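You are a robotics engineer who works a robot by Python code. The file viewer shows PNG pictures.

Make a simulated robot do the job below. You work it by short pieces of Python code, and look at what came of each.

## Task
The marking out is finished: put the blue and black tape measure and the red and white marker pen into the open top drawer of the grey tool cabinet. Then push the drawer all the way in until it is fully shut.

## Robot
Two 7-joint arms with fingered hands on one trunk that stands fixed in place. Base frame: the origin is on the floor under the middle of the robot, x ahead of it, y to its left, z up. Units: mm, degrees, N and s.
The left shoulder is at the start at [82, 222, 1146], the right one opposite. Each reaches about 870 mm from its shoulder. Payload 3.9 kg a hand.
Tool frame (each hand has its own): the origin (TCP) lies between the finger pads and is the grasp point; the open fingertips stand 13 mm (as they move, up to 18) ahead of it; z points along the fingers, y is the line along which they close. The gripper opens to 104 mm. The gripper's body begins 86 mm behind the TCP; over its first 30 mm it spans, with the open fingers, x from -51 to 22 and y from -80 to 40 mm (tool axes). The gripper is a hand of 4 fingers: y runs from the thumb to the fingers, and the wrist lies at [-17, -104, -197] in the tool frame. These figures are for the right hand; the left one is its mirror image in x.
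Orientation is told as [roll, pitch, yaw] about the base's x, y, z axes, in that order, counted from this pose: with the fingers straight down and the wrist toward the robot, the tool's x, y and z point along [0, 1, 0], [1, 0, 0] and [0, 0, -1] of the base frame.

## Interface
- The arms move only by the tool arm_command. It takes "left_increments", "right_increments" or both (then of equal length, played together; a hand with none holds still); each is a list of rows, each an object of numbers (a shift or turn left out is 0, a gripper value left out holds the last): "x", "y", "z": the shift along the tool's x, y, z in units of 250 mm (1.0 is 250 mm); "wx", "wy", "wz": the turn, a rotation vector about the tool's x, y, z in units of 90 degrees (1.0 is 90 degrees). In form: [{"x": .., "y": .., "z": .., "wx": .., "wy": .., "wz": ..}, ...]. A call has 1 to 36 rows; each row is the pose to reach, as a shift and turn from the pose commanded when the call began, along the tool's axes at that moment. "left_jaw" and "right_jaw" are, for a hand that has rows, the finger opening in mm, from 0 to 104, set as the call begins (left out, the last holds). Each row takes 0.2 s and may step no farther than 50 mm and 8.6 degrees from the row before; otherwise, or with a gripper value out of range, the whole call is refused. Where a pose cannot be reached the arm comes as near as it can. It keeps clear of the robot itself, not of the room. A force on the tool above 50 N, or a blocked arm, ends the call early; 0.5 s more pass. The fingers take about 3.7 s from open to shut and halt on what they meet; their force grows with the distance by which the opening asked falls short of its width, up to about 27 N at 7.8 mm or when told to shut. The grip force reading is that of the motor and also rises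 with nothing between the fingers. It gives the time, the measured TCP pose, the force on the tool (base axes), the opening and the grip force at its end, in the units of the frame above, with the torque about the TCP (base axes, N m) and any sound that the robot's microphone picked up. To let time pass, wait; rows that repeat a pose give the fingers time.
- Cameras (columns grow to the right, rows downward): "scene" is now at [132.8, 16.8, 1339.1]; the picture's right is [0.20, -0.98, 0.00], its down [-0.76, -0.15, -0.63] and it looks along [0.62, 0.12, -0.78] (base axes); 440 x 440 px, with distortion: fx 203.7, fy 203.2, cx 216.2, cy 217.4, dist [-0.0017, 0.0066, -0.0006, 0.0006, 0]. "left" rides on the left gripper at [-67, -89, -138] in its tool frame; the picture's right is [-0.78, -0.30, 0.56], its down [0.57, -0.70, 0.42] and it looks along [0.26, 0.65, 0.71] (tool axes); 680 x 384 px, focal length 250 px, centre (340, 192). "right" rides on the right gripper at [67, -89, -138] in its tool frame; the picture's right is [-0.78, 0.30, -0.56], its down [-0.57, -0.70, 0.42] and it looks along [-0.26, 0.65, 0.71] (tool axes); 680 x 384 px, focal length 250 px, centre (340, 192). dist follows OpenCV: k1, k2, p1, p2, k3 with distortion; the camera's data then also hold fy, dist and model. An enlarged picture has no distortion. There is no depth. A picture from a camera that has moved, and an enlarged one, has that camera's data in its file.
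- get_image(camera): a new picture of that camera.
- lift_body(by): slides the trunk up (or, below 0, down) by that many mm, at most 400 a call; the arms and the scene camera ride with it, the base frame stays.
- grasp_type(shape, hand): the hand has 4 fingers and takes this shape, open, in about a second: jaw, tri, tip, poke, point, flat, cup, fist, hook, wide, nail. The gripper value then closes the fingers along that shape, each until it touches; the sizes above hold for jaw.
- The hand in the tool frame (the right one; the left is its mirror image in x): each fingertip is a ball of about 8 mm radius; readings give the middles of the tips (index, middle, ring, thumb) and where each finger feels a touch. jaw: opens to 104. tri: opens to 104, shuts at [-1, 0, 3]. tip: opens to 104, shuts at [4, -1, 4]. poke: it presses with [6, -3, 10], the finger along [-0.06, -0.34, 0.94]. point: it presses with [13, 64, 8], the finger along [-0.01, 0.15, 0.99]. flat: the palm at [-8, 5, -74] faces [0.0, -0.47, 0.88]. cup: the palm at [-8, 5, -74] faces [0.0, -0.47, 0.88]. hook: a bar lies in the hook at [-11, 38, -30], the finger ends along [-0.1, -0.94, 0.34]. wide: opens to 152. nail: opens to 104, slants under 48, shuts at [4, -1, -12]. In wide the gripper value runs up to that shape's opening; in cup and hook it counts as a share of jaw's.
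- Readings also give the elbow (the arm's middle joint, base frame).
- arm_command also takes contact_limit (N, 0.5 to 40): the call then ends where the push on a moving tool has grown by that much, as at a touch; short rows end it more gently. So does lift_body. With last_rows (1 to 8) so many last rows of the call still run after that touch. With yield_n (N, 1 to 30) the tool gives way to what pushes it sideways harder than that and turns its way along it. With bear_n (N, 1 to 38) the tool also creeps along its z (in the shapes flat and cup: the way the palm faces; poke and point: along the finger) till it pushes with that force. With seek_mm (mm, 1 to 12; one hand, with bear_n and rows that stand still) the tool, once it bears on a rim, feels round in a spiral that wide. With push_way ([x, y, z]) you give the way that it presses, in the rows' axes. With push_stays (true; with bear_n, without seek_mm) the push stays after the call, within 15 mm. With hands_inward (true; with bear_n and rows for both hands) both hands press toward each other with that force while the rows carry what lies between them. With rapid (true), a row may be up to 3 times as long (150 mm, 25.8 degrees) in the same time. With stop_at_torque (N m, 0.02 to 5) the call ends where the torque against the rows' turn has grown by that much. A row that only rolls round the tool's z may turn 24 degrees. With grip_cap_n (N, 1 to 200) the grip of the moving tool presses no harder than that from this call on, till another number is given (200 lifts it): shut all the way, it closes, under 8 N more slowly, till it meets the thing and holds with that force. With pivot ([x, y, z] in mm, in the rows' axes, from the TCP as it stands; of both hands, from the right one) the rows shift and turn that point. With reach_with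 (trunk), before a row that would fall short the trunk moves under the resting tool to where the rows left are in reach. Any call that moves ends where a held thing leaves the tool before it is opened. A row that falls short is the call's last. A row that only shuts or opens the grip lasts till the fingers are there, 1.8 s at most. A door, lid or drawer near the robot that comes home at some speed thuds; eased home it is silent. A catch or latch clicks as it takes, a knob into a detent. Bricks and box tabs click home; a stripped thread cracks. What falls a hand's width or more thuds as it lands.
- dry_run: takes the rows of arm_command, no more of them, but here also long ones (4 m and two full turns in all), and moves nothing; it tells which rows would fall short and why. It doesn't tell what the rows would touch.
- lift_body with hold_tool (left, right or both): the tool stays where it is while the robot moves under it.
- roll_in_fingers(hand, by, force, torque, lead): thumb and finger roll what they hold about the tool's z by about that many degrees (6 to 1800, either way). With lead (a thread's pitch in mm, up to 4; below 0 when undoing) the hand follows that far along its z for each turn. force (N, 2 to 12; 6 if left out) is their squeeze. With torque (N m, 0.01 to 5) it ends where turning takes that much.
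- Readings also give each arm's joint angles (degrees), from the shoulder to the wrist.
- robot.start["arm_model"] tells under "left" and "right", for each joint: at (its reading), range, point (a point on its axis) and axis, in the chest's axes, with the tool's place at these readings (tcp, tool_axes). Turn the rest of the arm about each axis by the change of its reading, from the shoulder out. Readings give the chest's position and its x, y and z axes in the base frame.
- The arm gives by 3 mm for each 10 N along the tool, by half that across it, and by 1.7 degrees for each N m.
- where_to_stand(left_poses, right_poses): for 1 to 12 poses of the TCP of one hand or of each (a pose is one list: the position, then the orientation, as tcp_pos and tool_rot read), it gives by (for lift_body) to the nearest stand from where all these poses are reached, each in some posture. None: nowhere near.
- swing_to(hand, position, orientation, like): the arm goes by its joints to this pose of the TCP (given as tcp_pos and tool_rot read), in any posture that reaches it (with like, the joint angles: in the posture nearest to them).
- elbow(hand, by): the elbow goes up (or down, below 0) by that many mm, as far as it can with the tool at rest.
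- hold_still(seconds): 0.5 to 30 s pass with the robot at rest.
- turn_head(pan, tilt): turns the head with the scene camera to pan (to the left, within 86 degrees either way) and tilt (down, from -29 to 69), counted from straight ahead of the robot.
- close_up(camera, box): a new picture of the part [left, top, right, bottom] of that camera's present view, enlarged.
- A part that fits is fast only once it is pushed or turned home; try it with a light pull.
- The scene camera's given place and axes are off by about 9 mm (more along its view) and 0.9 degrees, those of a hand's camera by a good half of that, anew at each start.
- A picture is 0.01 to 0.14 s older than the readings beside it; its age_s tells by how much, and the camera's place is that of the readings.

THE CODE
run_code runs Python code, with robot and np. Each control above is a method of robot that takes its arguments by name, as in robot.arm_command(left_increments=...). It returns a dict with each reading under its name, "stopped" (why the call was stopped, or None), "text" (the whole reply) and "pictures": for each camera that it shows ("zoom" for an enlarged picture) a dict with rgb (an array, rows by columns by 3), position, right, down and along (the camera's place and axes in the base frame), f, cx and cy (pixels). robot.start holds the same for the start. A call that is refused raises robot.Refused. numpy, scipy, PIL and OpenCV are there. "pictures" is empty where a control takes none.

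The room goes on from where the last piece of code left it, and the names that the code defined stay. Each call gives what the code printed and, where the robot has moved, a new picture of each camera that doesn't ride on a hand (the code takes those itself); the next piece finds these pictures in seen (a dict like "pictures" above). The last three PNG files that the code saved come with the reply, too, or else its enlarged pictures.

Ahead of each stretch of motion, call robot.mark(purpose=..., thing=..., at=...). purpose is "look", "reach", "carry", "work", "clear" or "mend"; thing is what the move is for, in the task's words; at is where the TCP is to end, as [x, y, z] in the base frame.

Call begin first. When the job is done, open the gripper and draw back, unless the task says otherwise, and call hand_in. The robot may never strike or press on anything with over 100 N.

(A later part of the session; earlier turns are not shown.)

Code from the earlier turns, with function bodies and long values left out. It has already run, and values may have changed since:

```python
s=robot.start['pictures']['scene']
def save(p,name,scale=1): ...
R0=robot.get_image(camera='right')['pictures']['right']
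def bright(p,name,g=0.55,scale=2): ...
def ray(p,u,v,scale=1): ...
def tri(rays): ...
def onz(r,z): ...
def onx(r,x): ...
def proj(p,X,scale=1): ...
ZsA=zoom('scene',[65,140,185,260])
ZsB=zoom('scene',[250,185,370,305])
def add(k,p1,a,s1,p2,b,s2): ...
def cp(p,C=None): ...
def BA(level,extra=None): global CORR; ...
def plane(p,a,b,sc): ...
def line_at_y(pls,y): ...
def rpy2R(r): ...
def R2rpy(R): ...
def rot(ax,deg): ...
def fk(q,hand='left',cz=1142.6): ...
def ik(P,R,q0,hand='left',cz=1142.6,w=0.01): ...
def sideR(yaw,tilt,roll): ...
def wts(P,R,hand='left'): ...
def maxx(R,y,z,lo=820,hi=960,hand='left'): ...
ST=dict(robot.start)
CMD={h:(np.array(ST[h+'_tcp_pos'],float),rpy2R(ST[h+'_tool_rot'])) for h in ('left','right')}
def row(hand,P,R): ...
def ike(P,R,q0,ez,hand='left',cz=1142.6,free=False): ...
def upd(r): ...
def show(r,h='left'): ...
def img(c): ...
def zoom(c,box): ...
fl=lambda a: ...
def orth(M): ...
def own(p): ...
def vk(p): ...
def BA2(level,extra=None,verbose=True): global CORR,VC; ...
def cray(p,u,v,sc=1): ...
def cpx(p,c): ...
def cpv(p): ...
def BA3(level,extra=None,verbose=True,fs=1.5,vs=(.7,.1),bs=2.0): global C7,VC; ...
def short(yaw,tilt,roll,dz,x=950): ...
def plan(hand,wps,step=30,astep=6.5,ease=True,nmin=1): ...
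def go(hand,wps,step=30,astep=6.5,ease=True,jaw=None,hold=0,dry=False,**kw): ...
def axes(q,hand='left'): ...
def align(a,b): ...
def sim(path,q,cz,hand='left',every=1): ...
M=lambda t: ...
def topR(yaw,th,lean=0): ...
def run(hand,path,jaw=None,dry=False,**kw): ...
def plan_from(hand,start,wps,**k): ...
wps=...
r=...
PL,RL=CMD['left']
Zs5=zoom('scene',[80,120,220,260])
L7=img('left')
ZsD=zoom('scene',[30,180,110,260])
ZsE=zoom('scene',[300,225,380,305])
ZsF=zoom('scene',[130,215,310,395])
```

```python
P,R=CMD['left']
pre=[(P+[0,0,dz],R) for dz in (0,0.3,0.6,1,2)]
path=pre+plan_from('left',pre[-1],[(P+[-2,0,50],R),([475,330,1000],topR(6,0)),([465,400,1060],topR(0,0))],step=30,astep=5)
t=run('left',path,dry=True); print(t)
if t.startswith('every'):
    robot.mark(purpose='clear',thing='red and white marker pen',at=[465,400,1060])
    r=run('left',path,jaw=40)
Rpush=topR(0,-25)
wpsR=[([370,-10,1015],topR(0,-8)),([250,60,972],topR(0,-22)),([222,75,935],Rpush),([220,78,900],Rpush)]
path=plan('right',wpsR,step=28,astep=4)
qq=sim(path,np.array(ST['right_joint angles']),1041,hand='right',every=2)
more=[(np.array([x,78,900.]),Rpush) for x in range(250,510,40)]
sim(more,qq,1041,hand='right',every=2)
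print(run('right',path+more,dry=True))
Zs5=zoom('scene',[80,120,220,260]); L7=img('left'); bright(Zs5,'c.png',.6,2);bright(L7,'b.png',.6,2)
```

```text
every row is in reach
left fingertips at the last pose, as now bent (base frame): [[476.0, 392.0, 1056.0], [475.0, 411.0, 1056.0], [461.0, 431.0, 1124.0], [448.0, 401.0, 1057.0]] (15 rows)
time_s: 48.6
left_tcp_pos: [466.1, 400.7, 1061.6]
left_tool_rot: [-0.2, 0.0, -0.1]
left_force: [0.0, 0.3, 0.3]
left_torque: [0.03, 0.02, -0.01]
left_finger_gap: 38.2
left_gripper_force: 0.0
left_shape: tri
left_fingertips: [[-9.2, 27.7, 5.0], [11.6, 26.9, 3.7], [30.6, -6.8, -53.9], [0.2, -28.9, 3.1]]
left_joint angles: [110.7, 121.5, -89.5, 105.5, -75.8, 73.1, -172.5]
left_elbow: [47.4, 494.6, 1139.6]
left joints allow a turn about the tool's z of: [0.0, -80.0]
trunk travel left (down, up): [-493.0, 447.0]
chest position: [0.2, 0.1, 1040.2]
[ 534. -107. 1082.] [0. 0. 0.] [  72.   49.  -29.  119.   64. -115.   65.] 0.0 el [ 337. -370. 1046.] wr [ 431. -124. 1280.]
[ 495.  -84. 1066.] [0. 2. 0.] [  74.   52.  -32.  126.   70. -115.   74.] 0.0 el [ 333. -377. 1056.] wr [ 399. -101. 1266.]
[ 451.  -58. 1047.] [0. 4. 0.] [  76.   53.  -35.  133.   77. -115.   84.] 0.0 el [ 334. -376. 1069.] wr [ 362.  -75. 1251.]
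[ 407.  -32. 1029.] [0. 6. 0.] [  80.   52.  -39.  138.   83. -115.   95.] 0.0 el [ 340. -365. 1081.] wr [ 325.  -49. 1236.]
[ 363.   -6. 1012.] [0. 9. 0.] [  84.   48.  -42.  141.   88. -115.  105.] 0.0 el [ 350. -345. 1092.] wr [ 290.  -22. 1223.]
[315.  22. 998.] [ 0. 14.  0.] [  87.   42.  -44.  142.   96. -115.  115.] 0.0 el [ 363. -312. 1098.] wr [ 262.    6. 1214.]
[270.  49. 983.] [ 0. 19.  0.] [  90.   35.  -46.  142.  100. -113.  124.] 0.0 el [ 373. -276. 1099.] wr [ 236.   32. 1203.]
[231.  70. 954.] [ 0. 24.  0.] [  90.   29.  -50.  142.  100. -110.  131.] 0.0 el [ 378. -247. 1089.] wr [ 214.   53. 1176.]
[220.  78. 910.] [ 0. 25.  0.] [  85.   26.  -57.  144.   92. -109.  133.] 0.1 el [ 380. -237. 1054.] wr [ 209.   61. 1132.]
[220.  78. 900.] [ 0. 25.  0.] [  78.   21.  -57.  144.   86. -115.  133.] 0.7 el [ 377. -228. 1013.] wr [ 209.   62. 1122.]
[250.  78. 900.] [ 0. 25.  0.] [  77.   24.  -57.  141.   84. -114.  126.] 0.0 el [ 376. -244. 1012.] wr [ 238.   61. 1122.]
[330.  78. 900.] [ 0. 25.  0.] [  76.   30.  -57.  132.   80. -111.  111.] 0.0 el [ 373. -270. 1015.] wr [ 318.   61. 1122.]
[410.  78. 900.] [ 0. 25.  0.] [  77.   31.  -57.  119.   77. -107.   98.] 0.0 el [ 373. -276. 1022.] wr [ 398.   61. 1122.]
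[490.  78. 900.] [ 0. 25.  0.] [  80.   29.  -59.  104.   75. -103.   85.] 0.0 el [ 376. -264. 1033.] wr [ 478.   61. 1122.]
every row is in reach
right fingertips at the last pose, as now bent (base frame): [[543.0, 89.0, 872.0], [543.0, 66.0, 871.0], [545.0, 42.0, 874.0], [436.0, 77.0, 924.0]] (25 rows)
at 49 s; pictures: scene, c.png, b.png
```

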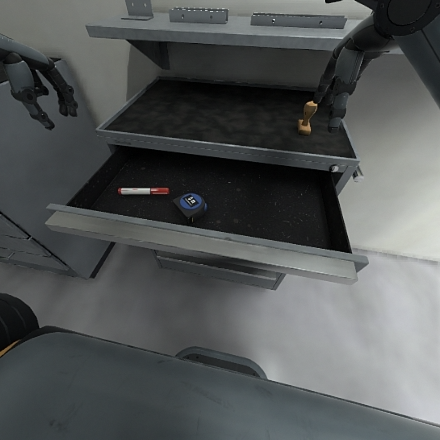

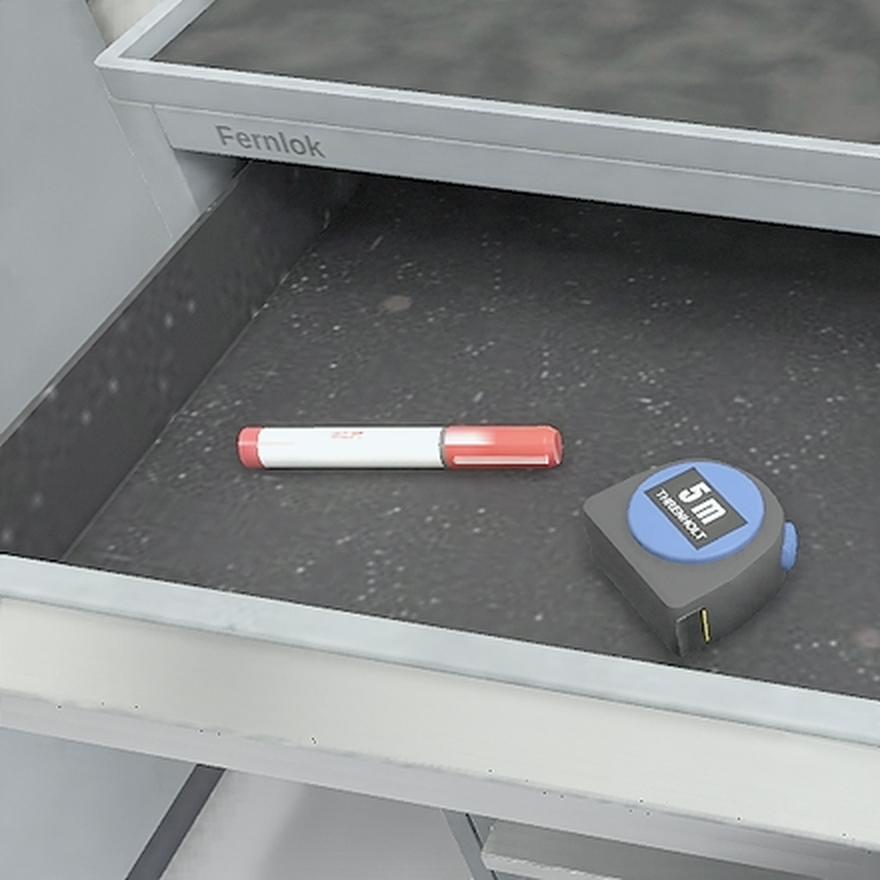

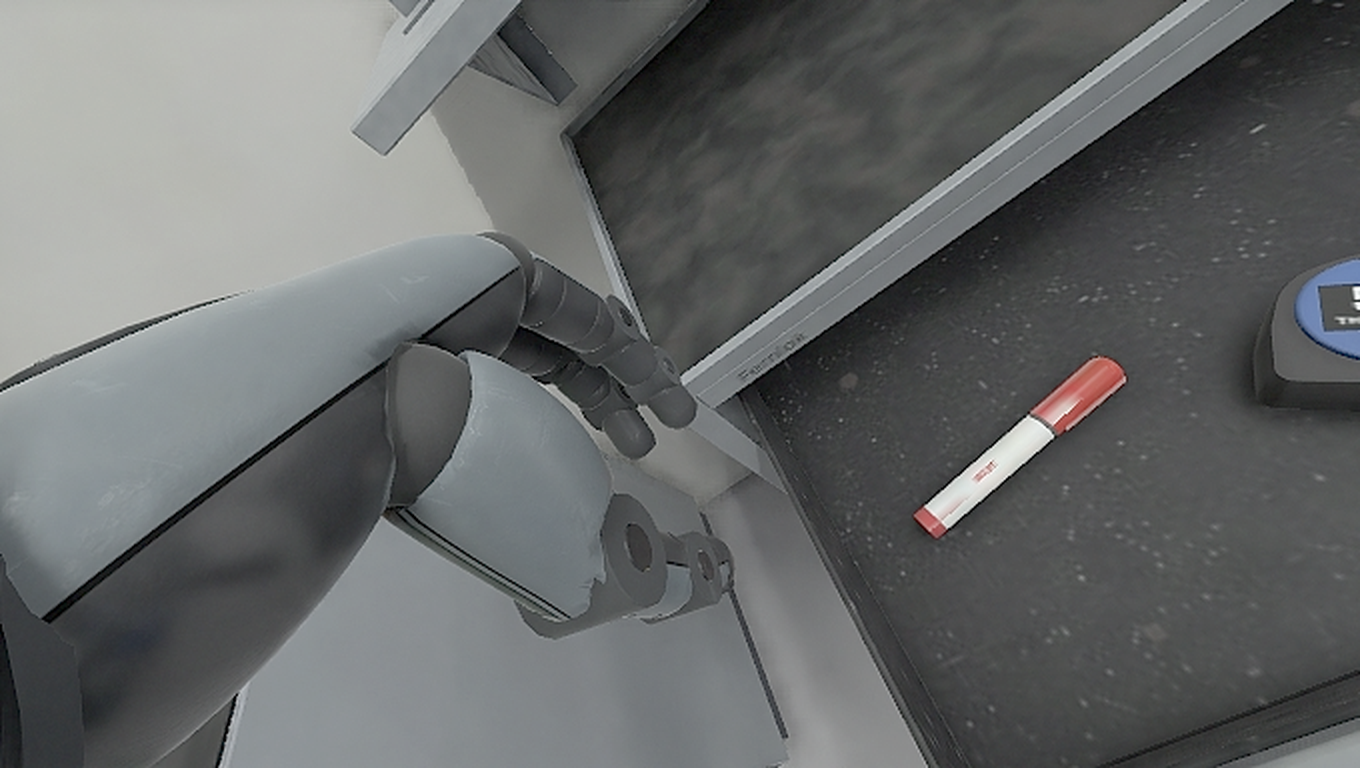

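```python
wpsR=[([370,5,1018],topR(0,-8)),([252,88,975],topR(0,-21)),([224,104,938],Rpush),([222,108,900],Rpush)]
path=plan('right',wpsR,step=28,astep=4)
more=[(np.array([x,108,900.]),Rpush) for x in range(250,510,40)]
t=run('right',path+more,dry=True); print(t)
if t.startswith('every'):
    robot.mark(purpose='reach',thing='top drawer of the grey tool cabinet',at=[222,108,900])
    r=run('right',path,jaw=0,grip_cap_n=10)
R5=img('right'); L7=img('left'); bright(R5,'a.png',.6,2);bright(L7,'b.png',.6,2)
```

```text
every row is in reach
right fingertips at the last pose, as now bent (base frame): [[543.0, 119.0, 872.0], [543.0, 96.0, 871.0], [545.0, 72.0, 874.0], [436.0, 107.0, 924.0]] (26 rows)
time_s: 52.7
right_tcp_pos: [221.2, 107.0, 899.7]
right_tool_rot: [0.0, 24.8, 0.2]
right_force: [0.2, 1.1, -0.4]
right_torque: [0.0, 0.0, 0.02]
right_finger_gap: 0.0
right_gripper_force: 3.0
right_shape: jaw
right_fingertips: [[7.4, 3.6, 3.7], [-10.8, 3.1, 4.5], [-29.8, 4.2, 0.1], [0.4, -6.5, 1.9]]
right_joint angles: [104.6, 29.4, -68.5, 139.3, 97.6, -89.6, 131.9]
right_elbow: [366.1, -224.7, 1153.9]
right joints allow a turn about the tool's z of: [70.0, -10.0]
trunk travel left (down, up): [-493.0, 447.0]
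chest position: [0.3, 0.3, 1040.5]
at 53 s; pictures: scene, a.png, b.png
```

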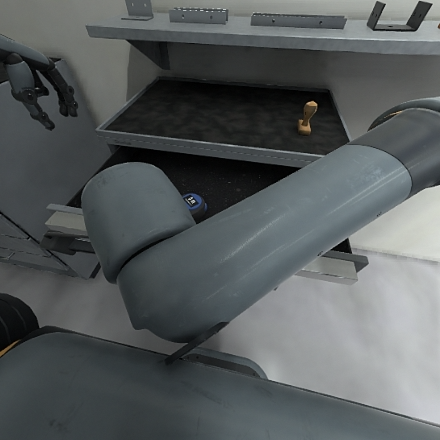

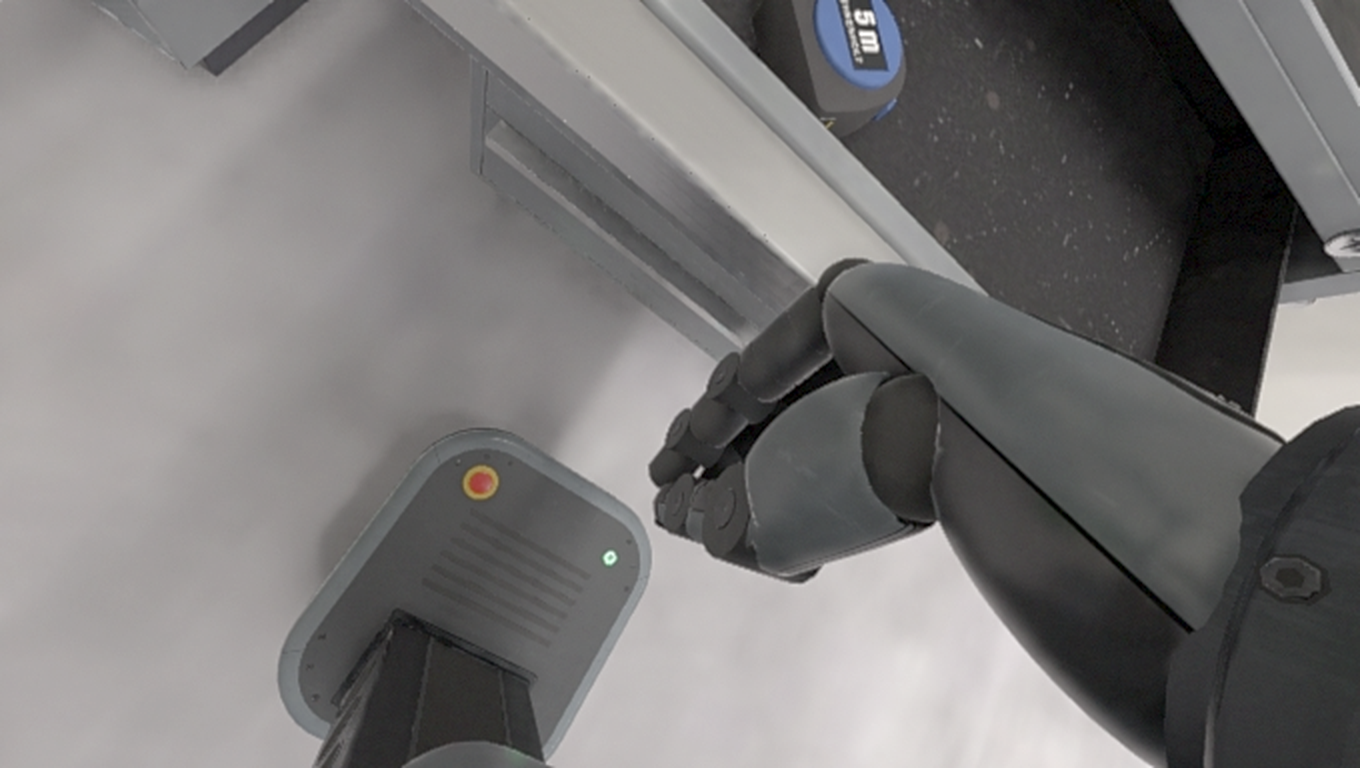

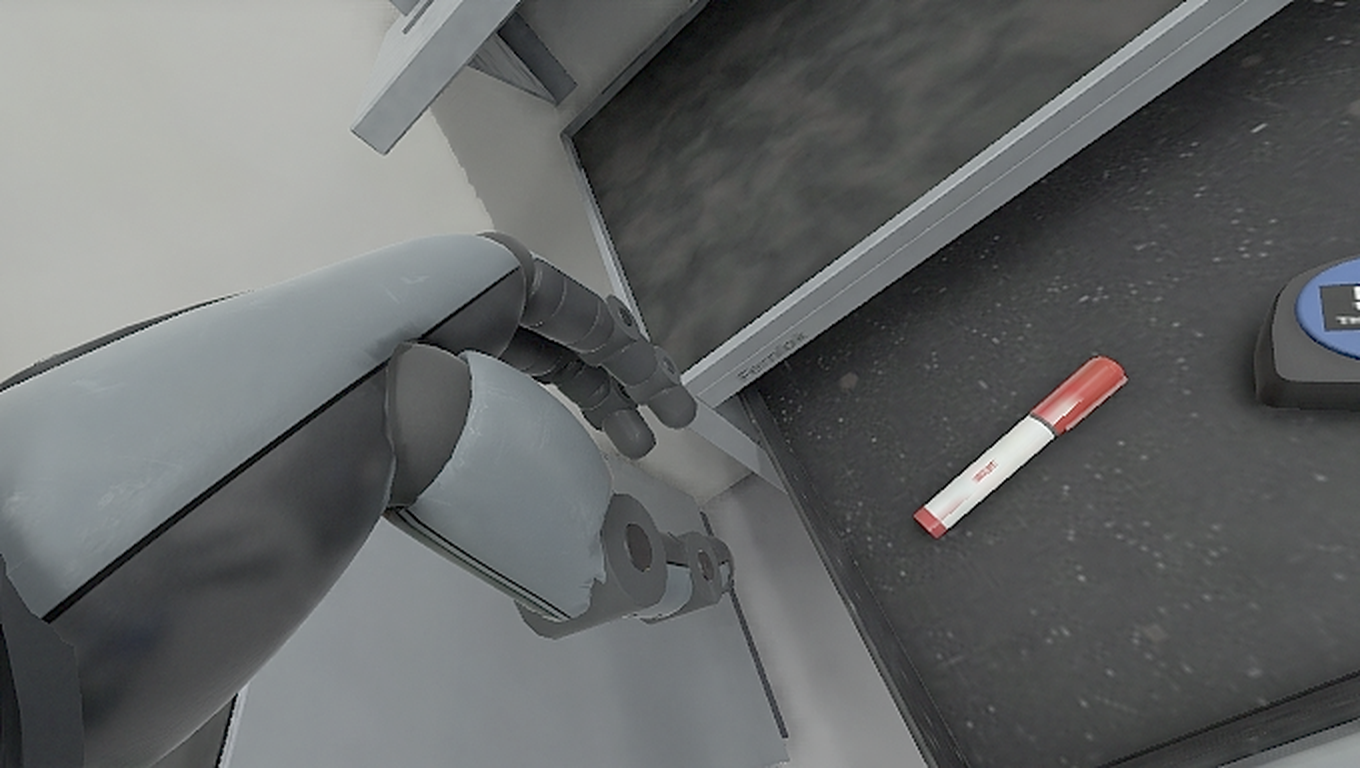

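```python
print(onx(cray(own(R5),722,375,2),21))
robot.mark(purpose='work',thing='top drawer of the grey tool cabinet',at=[502,108,886])
r=go('right',[([258,108,897],topR(0,-23))],step=5,ease=False,contact_limit=25)
if not r['stopped'] and np.linalg.norm(r['right_force'])<22:
    r=go('right',[([385,108,887],topR(0,-9)),([474,108,886],topR(0,-8))],step=14,astep=3)
R5=img('right'); L7=img('left'); bright(R5,'a.png',.6,2);bright(L7,'b.png',.6,2)
```

```text
[ 21.   18.2 -37. ]
time_s: 54.8
right_tcp_pos: [258.5, 107.8, 896.8]
right_tool_rot: [0.0, 23.1, -0.4]
right_force: [-3.9, -1.0, 1.4]
right_torque: [0.03, -0.19, -0.14]
right_finger_gap: 0.0
right_gripper_force: 3.4
right_shape: jaw
right_fingertips: [[7.4, 3.6, 3.7], [-10.8, 2.2, 3.5], [-29.8, 4.2, 0.1], [-0.2, -6.5, 3.4]]
right_touch: [-, [-11.4, 42.2, -51.6], -, -]
right_joint angles: [103.5, 31.8, -70.9, 136.7, 94.2, -89.5, 127.2]
right_elbow: [366.6, -235.5, 1150.8]
right joints allow a turn about the tool's z of: [80.0, -280.0]
trunk travel left (down, up): [-493.0, 447.0]
chest position: [-0.3, 0.1, 1040.5]
time_s: 58.7
right_tcp_pos: [474.3, 109.7, 886.4]
right_tool_rot: [-0.2, 8.1, -0.1]
right_force: [-3.0, -0.8, 0.4]
right_torque: [0.04, -0.15, -0.05]
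right_finger_gap: 0.0
right_gripper_force: 3.4
right_shape: jaw
right_fingertips: [[7.4, 3.6, 3.7], [-10.8, 2.2, 3.5], [-29.8, 4.2, 0.1], [-0.2, -6.5, 3.4]]
right_touch: [-, [-11.3, 41.4, -49.4], -, -]
right_joint angles: [102.5, 35.0, -84.8, 115.2, 73.2, -82.0, 104.3]
right_elbow: [369.8, -253.6, 1140.6]
right joints allow a turn about the tool's z of: [100.0, -180.0]
trunk travel left (down, up): [-493.0, 447.0]
chest position: [-0.2, 0.1, 1039.5]
at 59 s; pictures: scene, a.png, b.png
```

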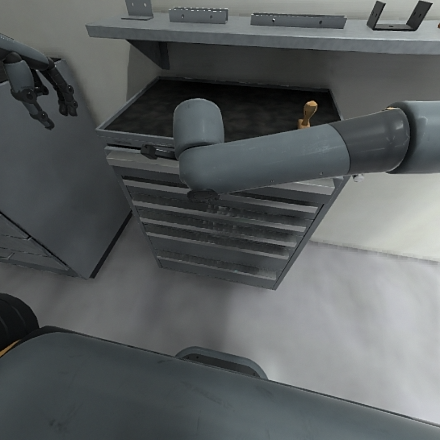

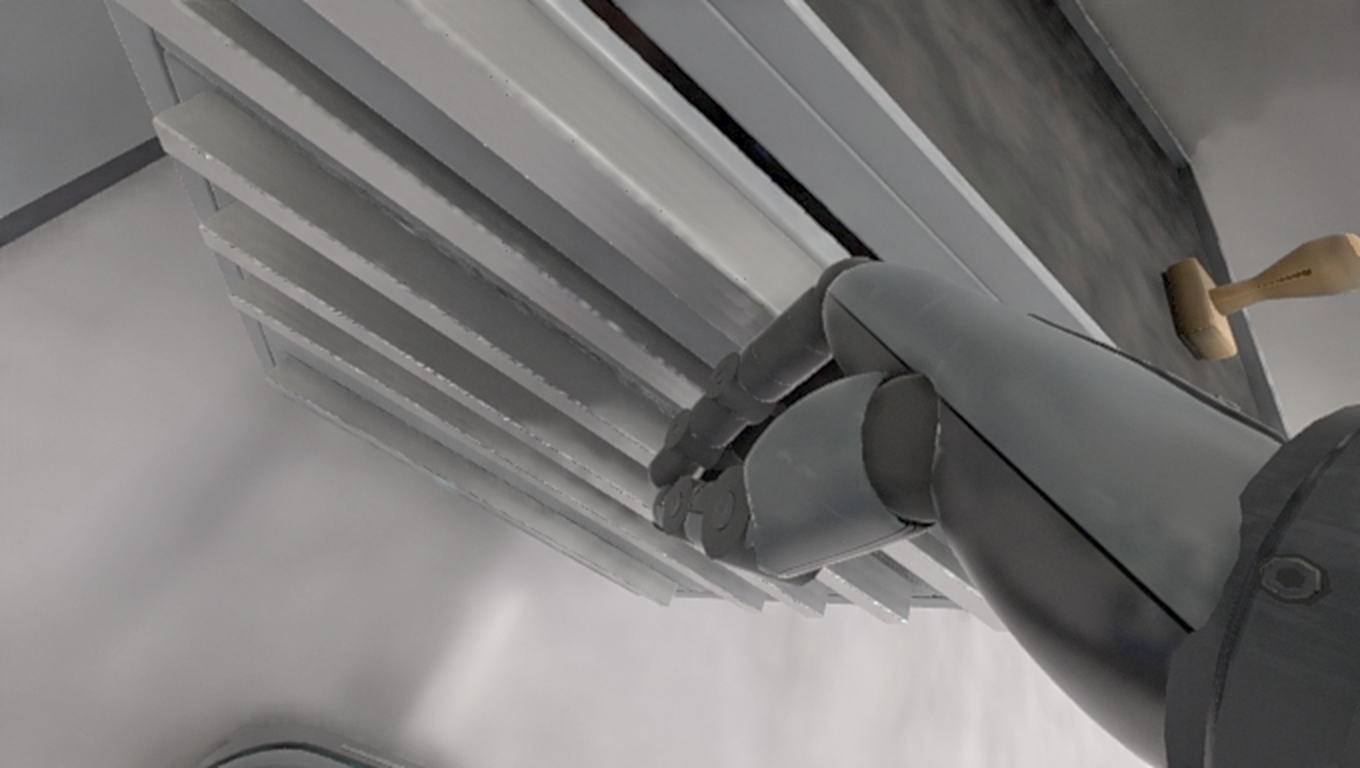

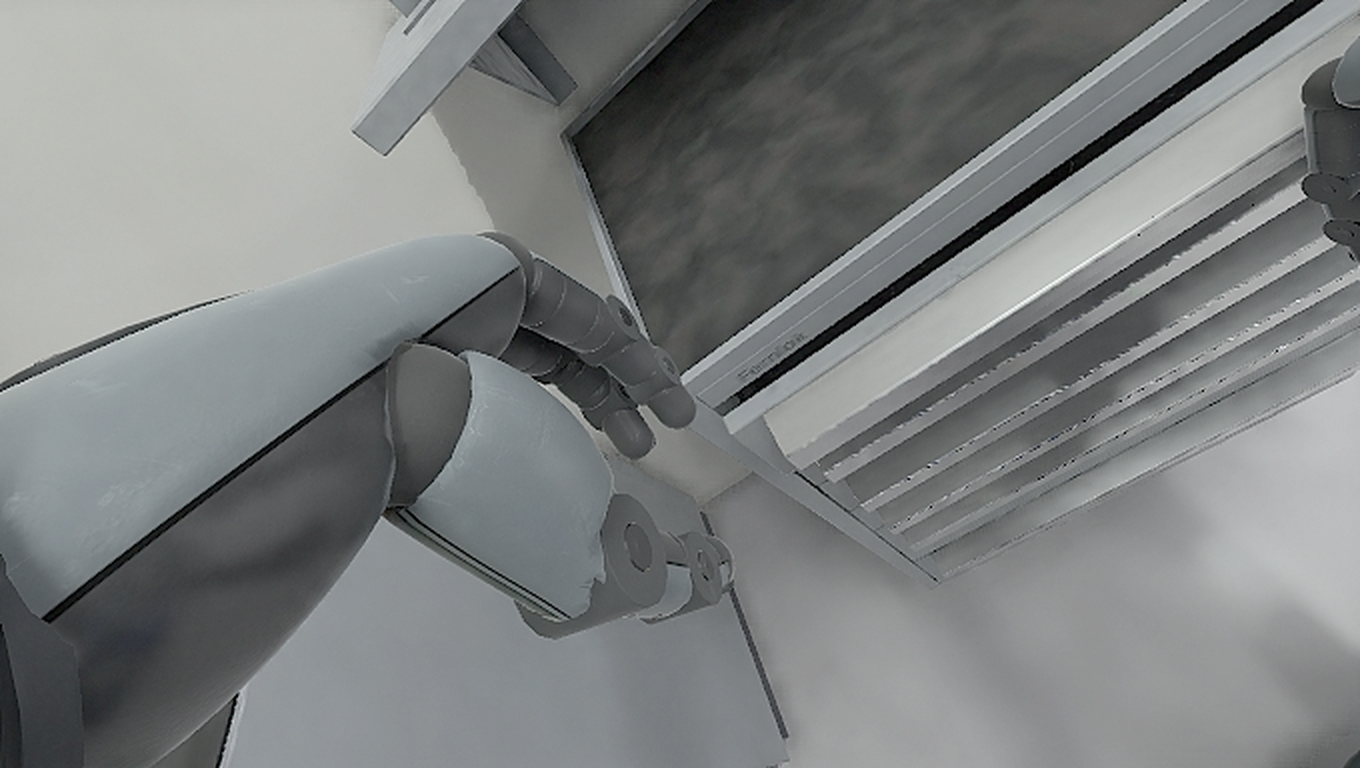

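```python
P,R=CMD['right']
r=go('right',[([510,P[1],P[2]],R)],step=3,ease=False,contact_limit=14)
Zl8=zoom('left',[330,160,500,256]); Zs8=zoom('scene',[90,115,170,195]); R5=img('right')
bright(Zl8,'a.png',.8,2);bright(Zs8,'b.png',.8,2);bright(R5,'c.png',.7,2)
```

```text
time_s: 61.5
right_tcp_pos: [497.4, 108.4, 885.9]
right_tool_rot: [-0.1, 7.6, 0.1]
right_force: [-5.7, 0.5, 0.9]
right_torque: [-0.01, -0.28, -0.13]
right_finger_gap: 0.0
right_gripper_force: 3.0
right_shape: jaw
right_fingertips: [[7.6, 5.2, 3.7], [-10.8, 2.2, 3.5], [-29.8, 4.2, 0.1], [-0.2, -6.5, 3.4]]
right_touch: [-, [-11.1, 42.1, -49.5], -, -]
right_joint angles: [101.6, 34.5, -85.1, 111.3, 72.1, -80.8, 100.9]
right_elbow: [371.5, -252.5, 1137.8]
right joints allow a turn about the tool's z of: [90.0, -170.0]
trunk travel left (down, up): [-492.0, 448.0]
chest position: [-0.3, -0.1, 1039.4]
heard: click
stopped in row 11 (right hand): the force on the tool changed by as much as was asked; the commanded pose now lies on the row's line, as far along as the tool got
at 62 s; pictures: scene, a.png, b.png, c.png
```

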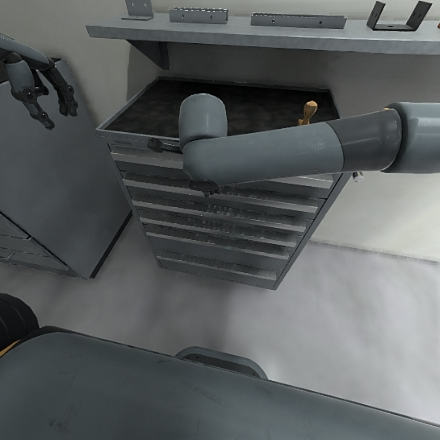

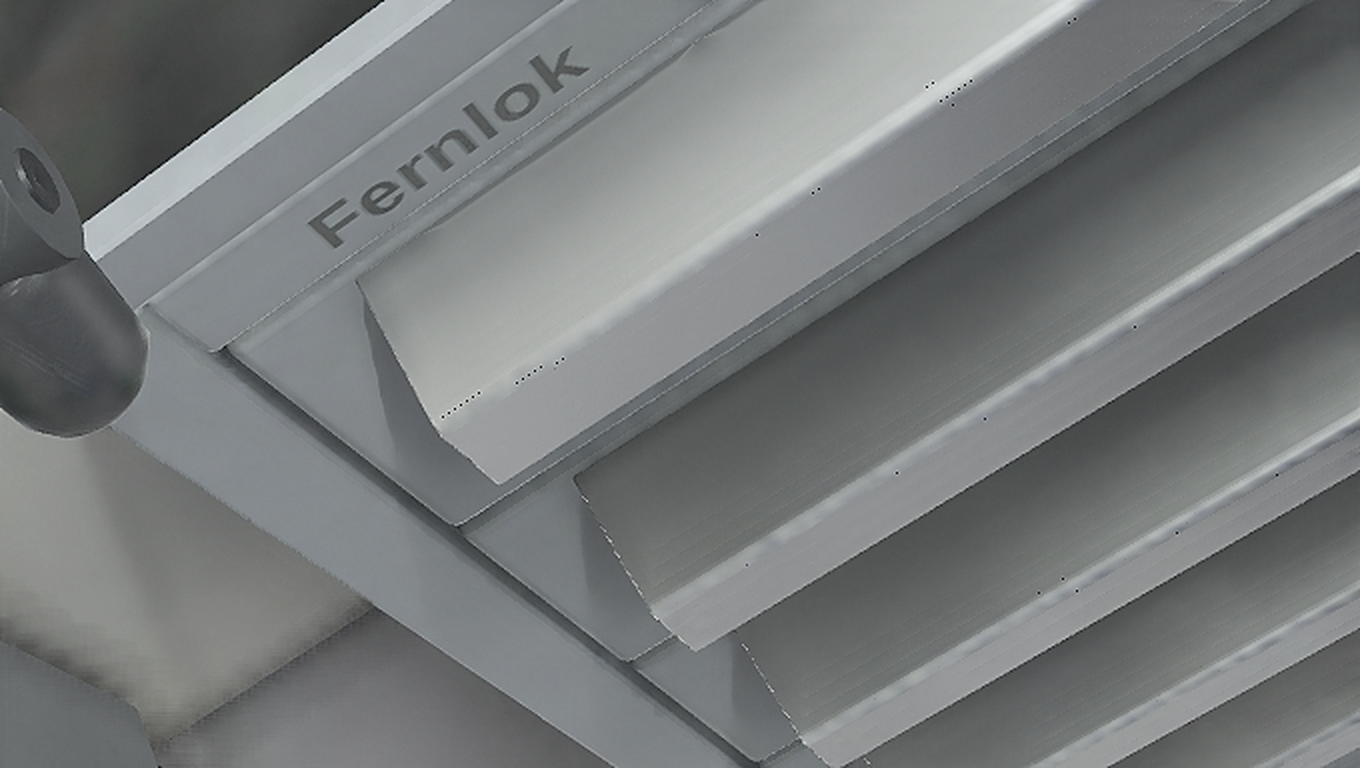

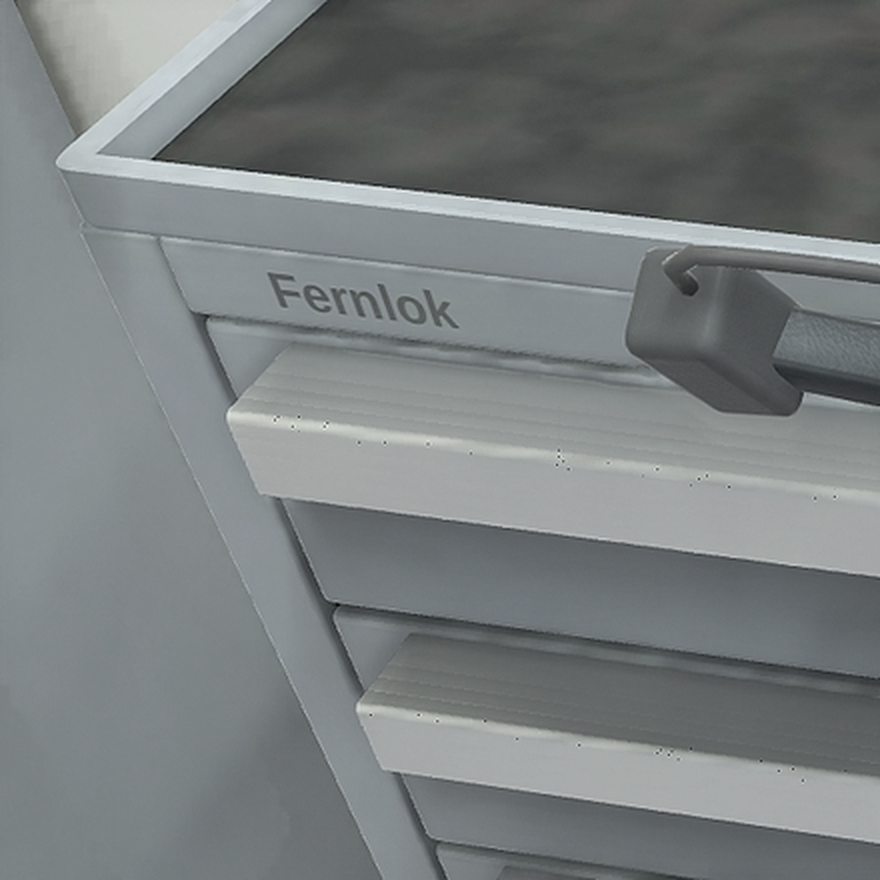

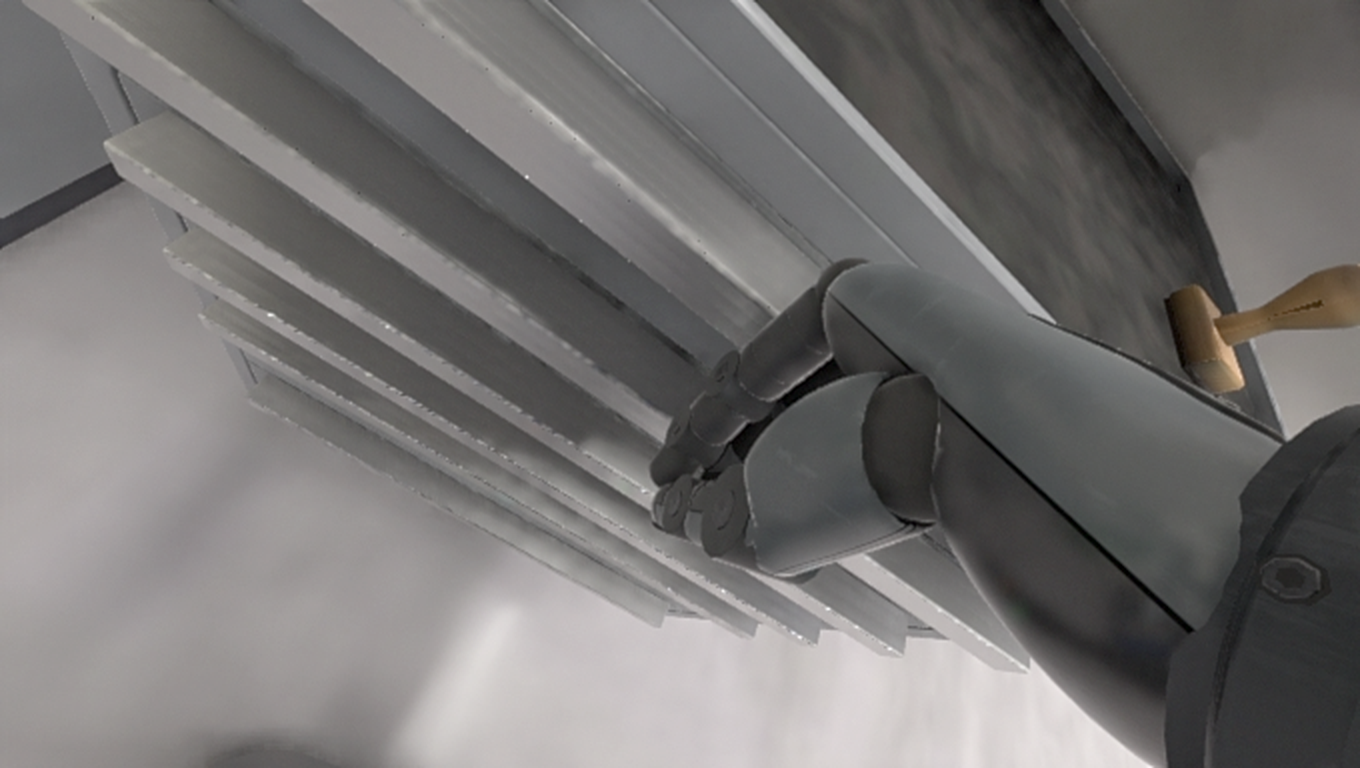

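```python
wpsR=[([450,104,895],topR(0,-8)),([400,-60,985],topR(0,0))]
t=go('right',wpsR,step=17,dry=True); print(t)
robot.mark(purpose='clear',thing='top drawer of the grey tool cabinet',at=[400,-60,985])
r=go('right',wpsR,step=17,jaw=80)
Zl9=zoom('left',[330,160,500,256]); Zs9=zoom('scene',[90,115,170,195]); S9=img('scene')
bright(Zl9,'a.png',.8,2);bright(Zs9,'b.png',.8,2);bright(S9,'c.png',.8,2.5)
print('top rail',tri([cray(Zl9,437,425,2),cray(Zs9,227,414,2)]),'second rail',tri([cray(Zl9,652,612,2),cray(Zs9,357,707,2)]))
```

```text
right hand would fall short: row 15, 16, 17 (row 15: joint 4, 6 at its end (1 is at the shoulder); short by 21.0 mm and 1.0 degrees; another posture of the arm reaches the last pose; with reach_with the robot looks for a place from which the rows are in reach)
right fingertips at the last pose, as now bent (base frame): [[408.0, -53.0, 981.0], [405.0, -71.0, 982.0], [407.0, -90.0, 985.0], [396.0, -60.0, 982.0]] (17 rows)
time_s: 65.1
right_tcp_pos: [405.4, -15.4, 965.9]
right_tool_rot: [-0.1, 1.9, 0.2]
right_force: [0.0, 0.4, -0.3]
right_torque: [0.0, -0.02, 0.01]
right_finger_gap: 80.1
right_gripper_force: 0.0
right_shape: jaw
right_fingertips: [[11.4, 46.8, 3.7], [-10.9, 47.6, 4.9], [-33.6, 47.8, 1.4], [-0.7, -49.5, 3.5]]
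right_joint angles: [71.7, 46.7, -47.3, 143.8, 64.8, -115.0, 97.1]
right_elbow: [344.0, -355.2, 1030.1]
right hand out of reach, approached as far as the arm can: row 15 (row 15: joint 4, 6 at its end (1 is at the shoulder); short by 20.0 mm and 1.0 degrees)
right joints allow a turn about the tool's z of: [110.0, 0.0]
trunk travel left (down, up): [-492.0, 448.0]
chest position: [0.8, -0.2, 1039.3]
top rail (array([549.4, 390.5, 928. ]), [0.4, 0.4]) second rail (array([549.3, 390.8, 834.1]), [0.2, 0.2])
at 65 s; pictures: scene, a.png, b.png, c.png
```

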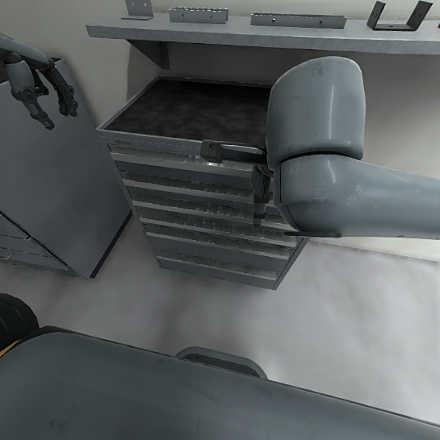

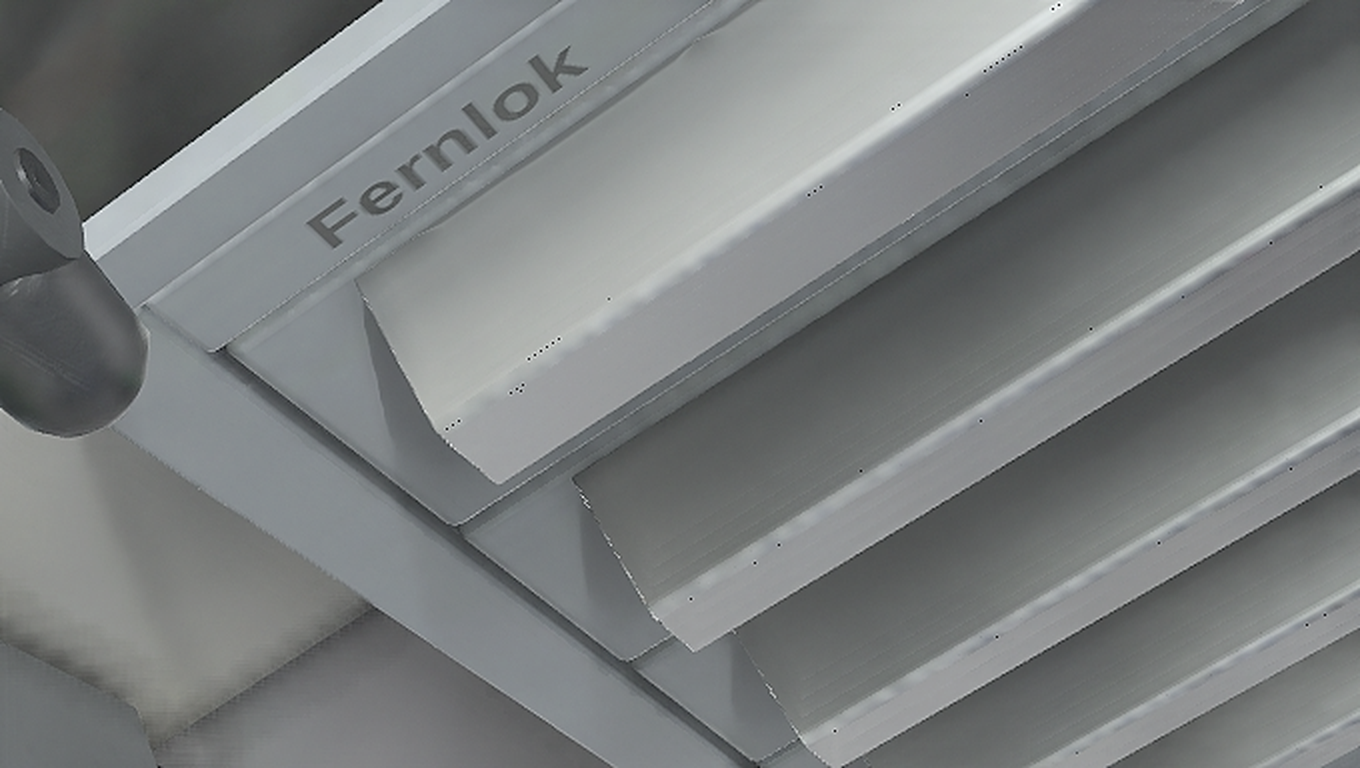

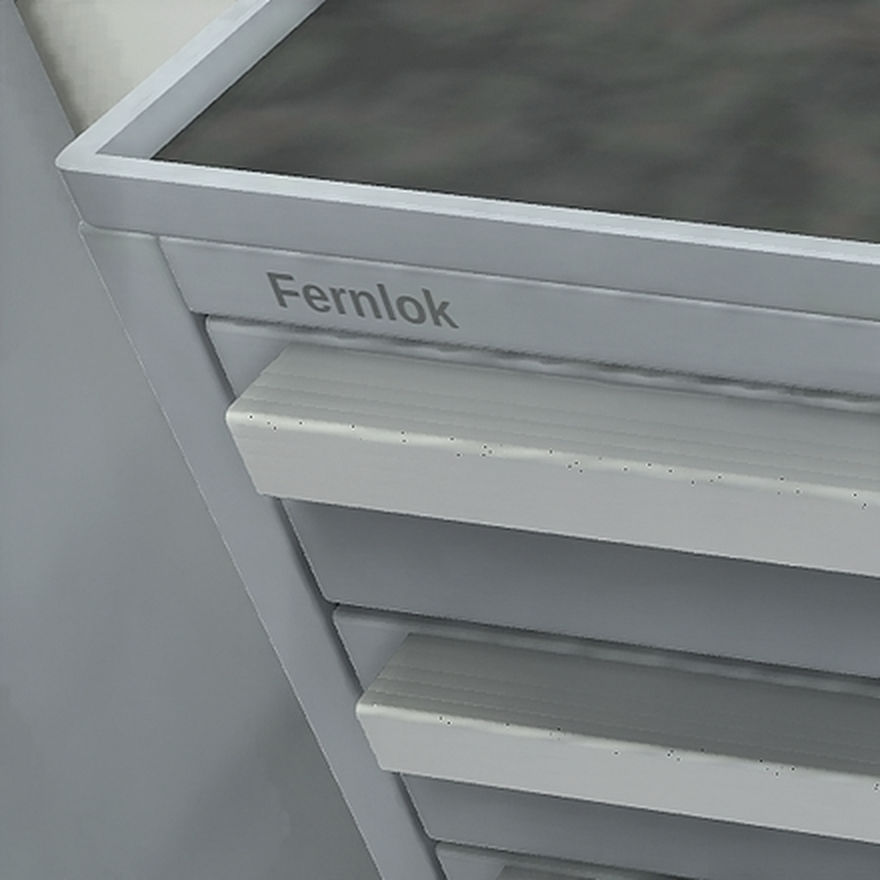

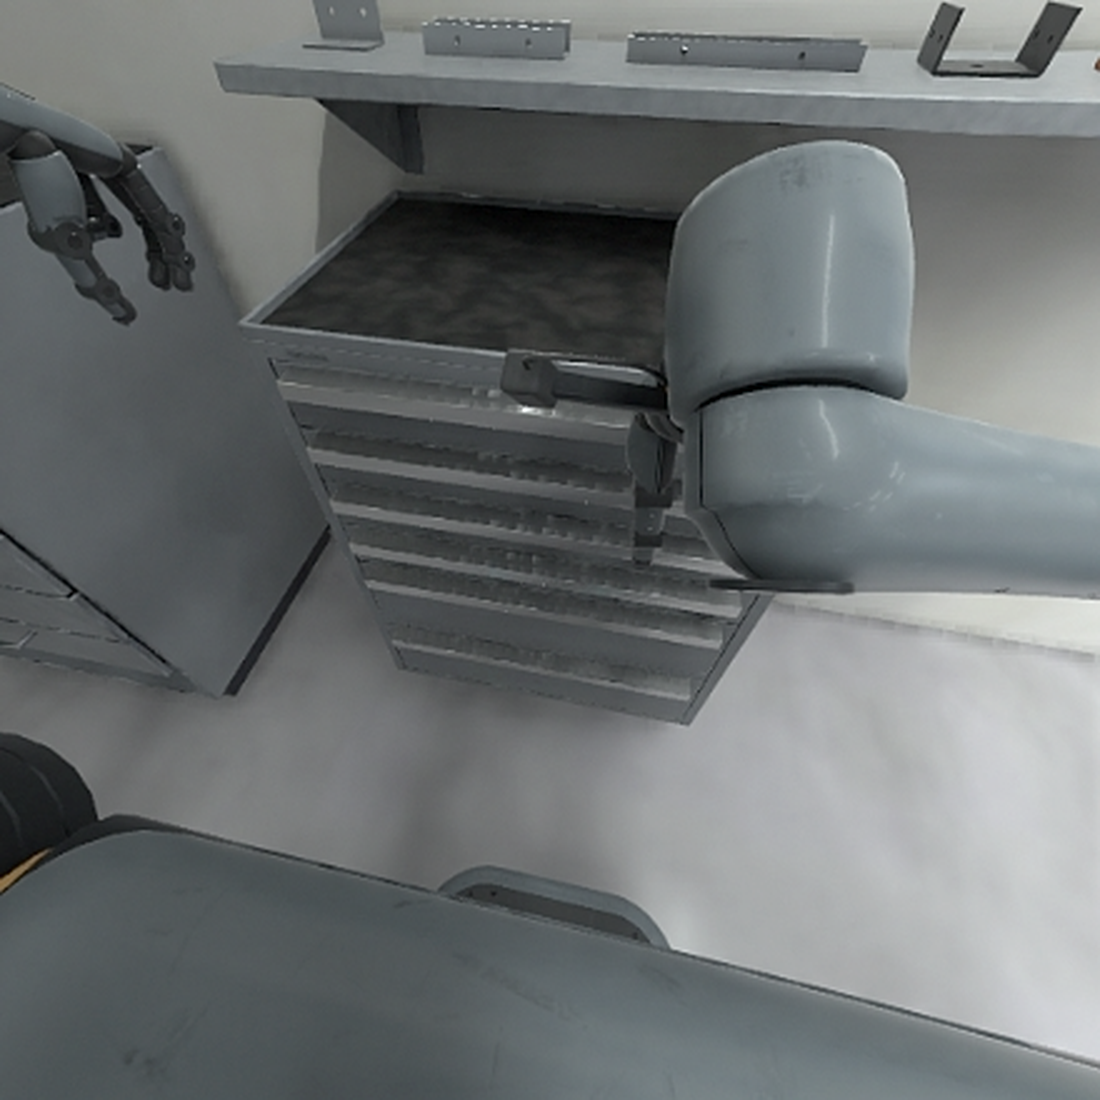

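```python
R9=img('right'); bright(R9,'a.png',.7,2)
st=tri([cray(s,745,352,2.5),cray(R0,643,360,2)])[0]; print(st,proj(cpv(R9),st,2))
```

```text
[ 717.3 -116.2 1032.9] [992.54995732 160.58933023]
at 65 s; pictures: a.png
```

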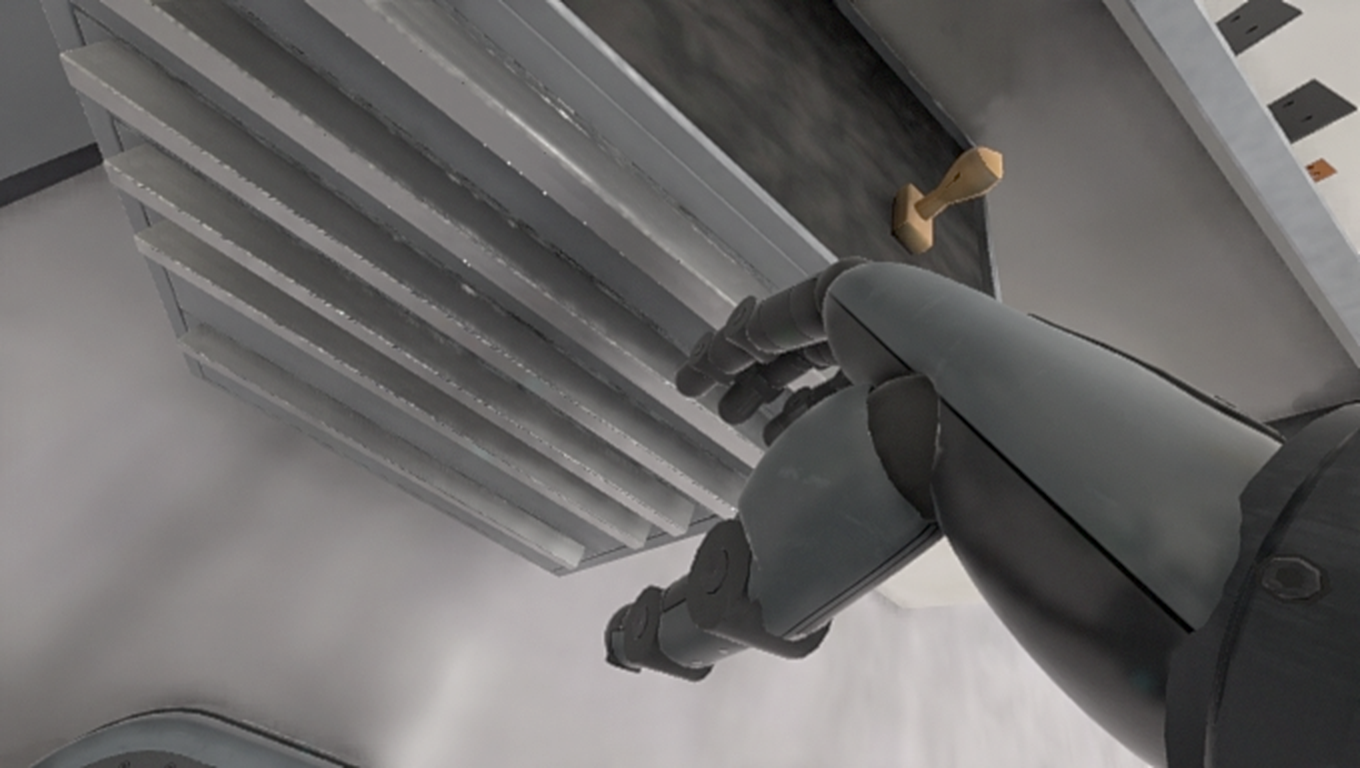

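Request:
hand_in()

```text
Handed in.
```

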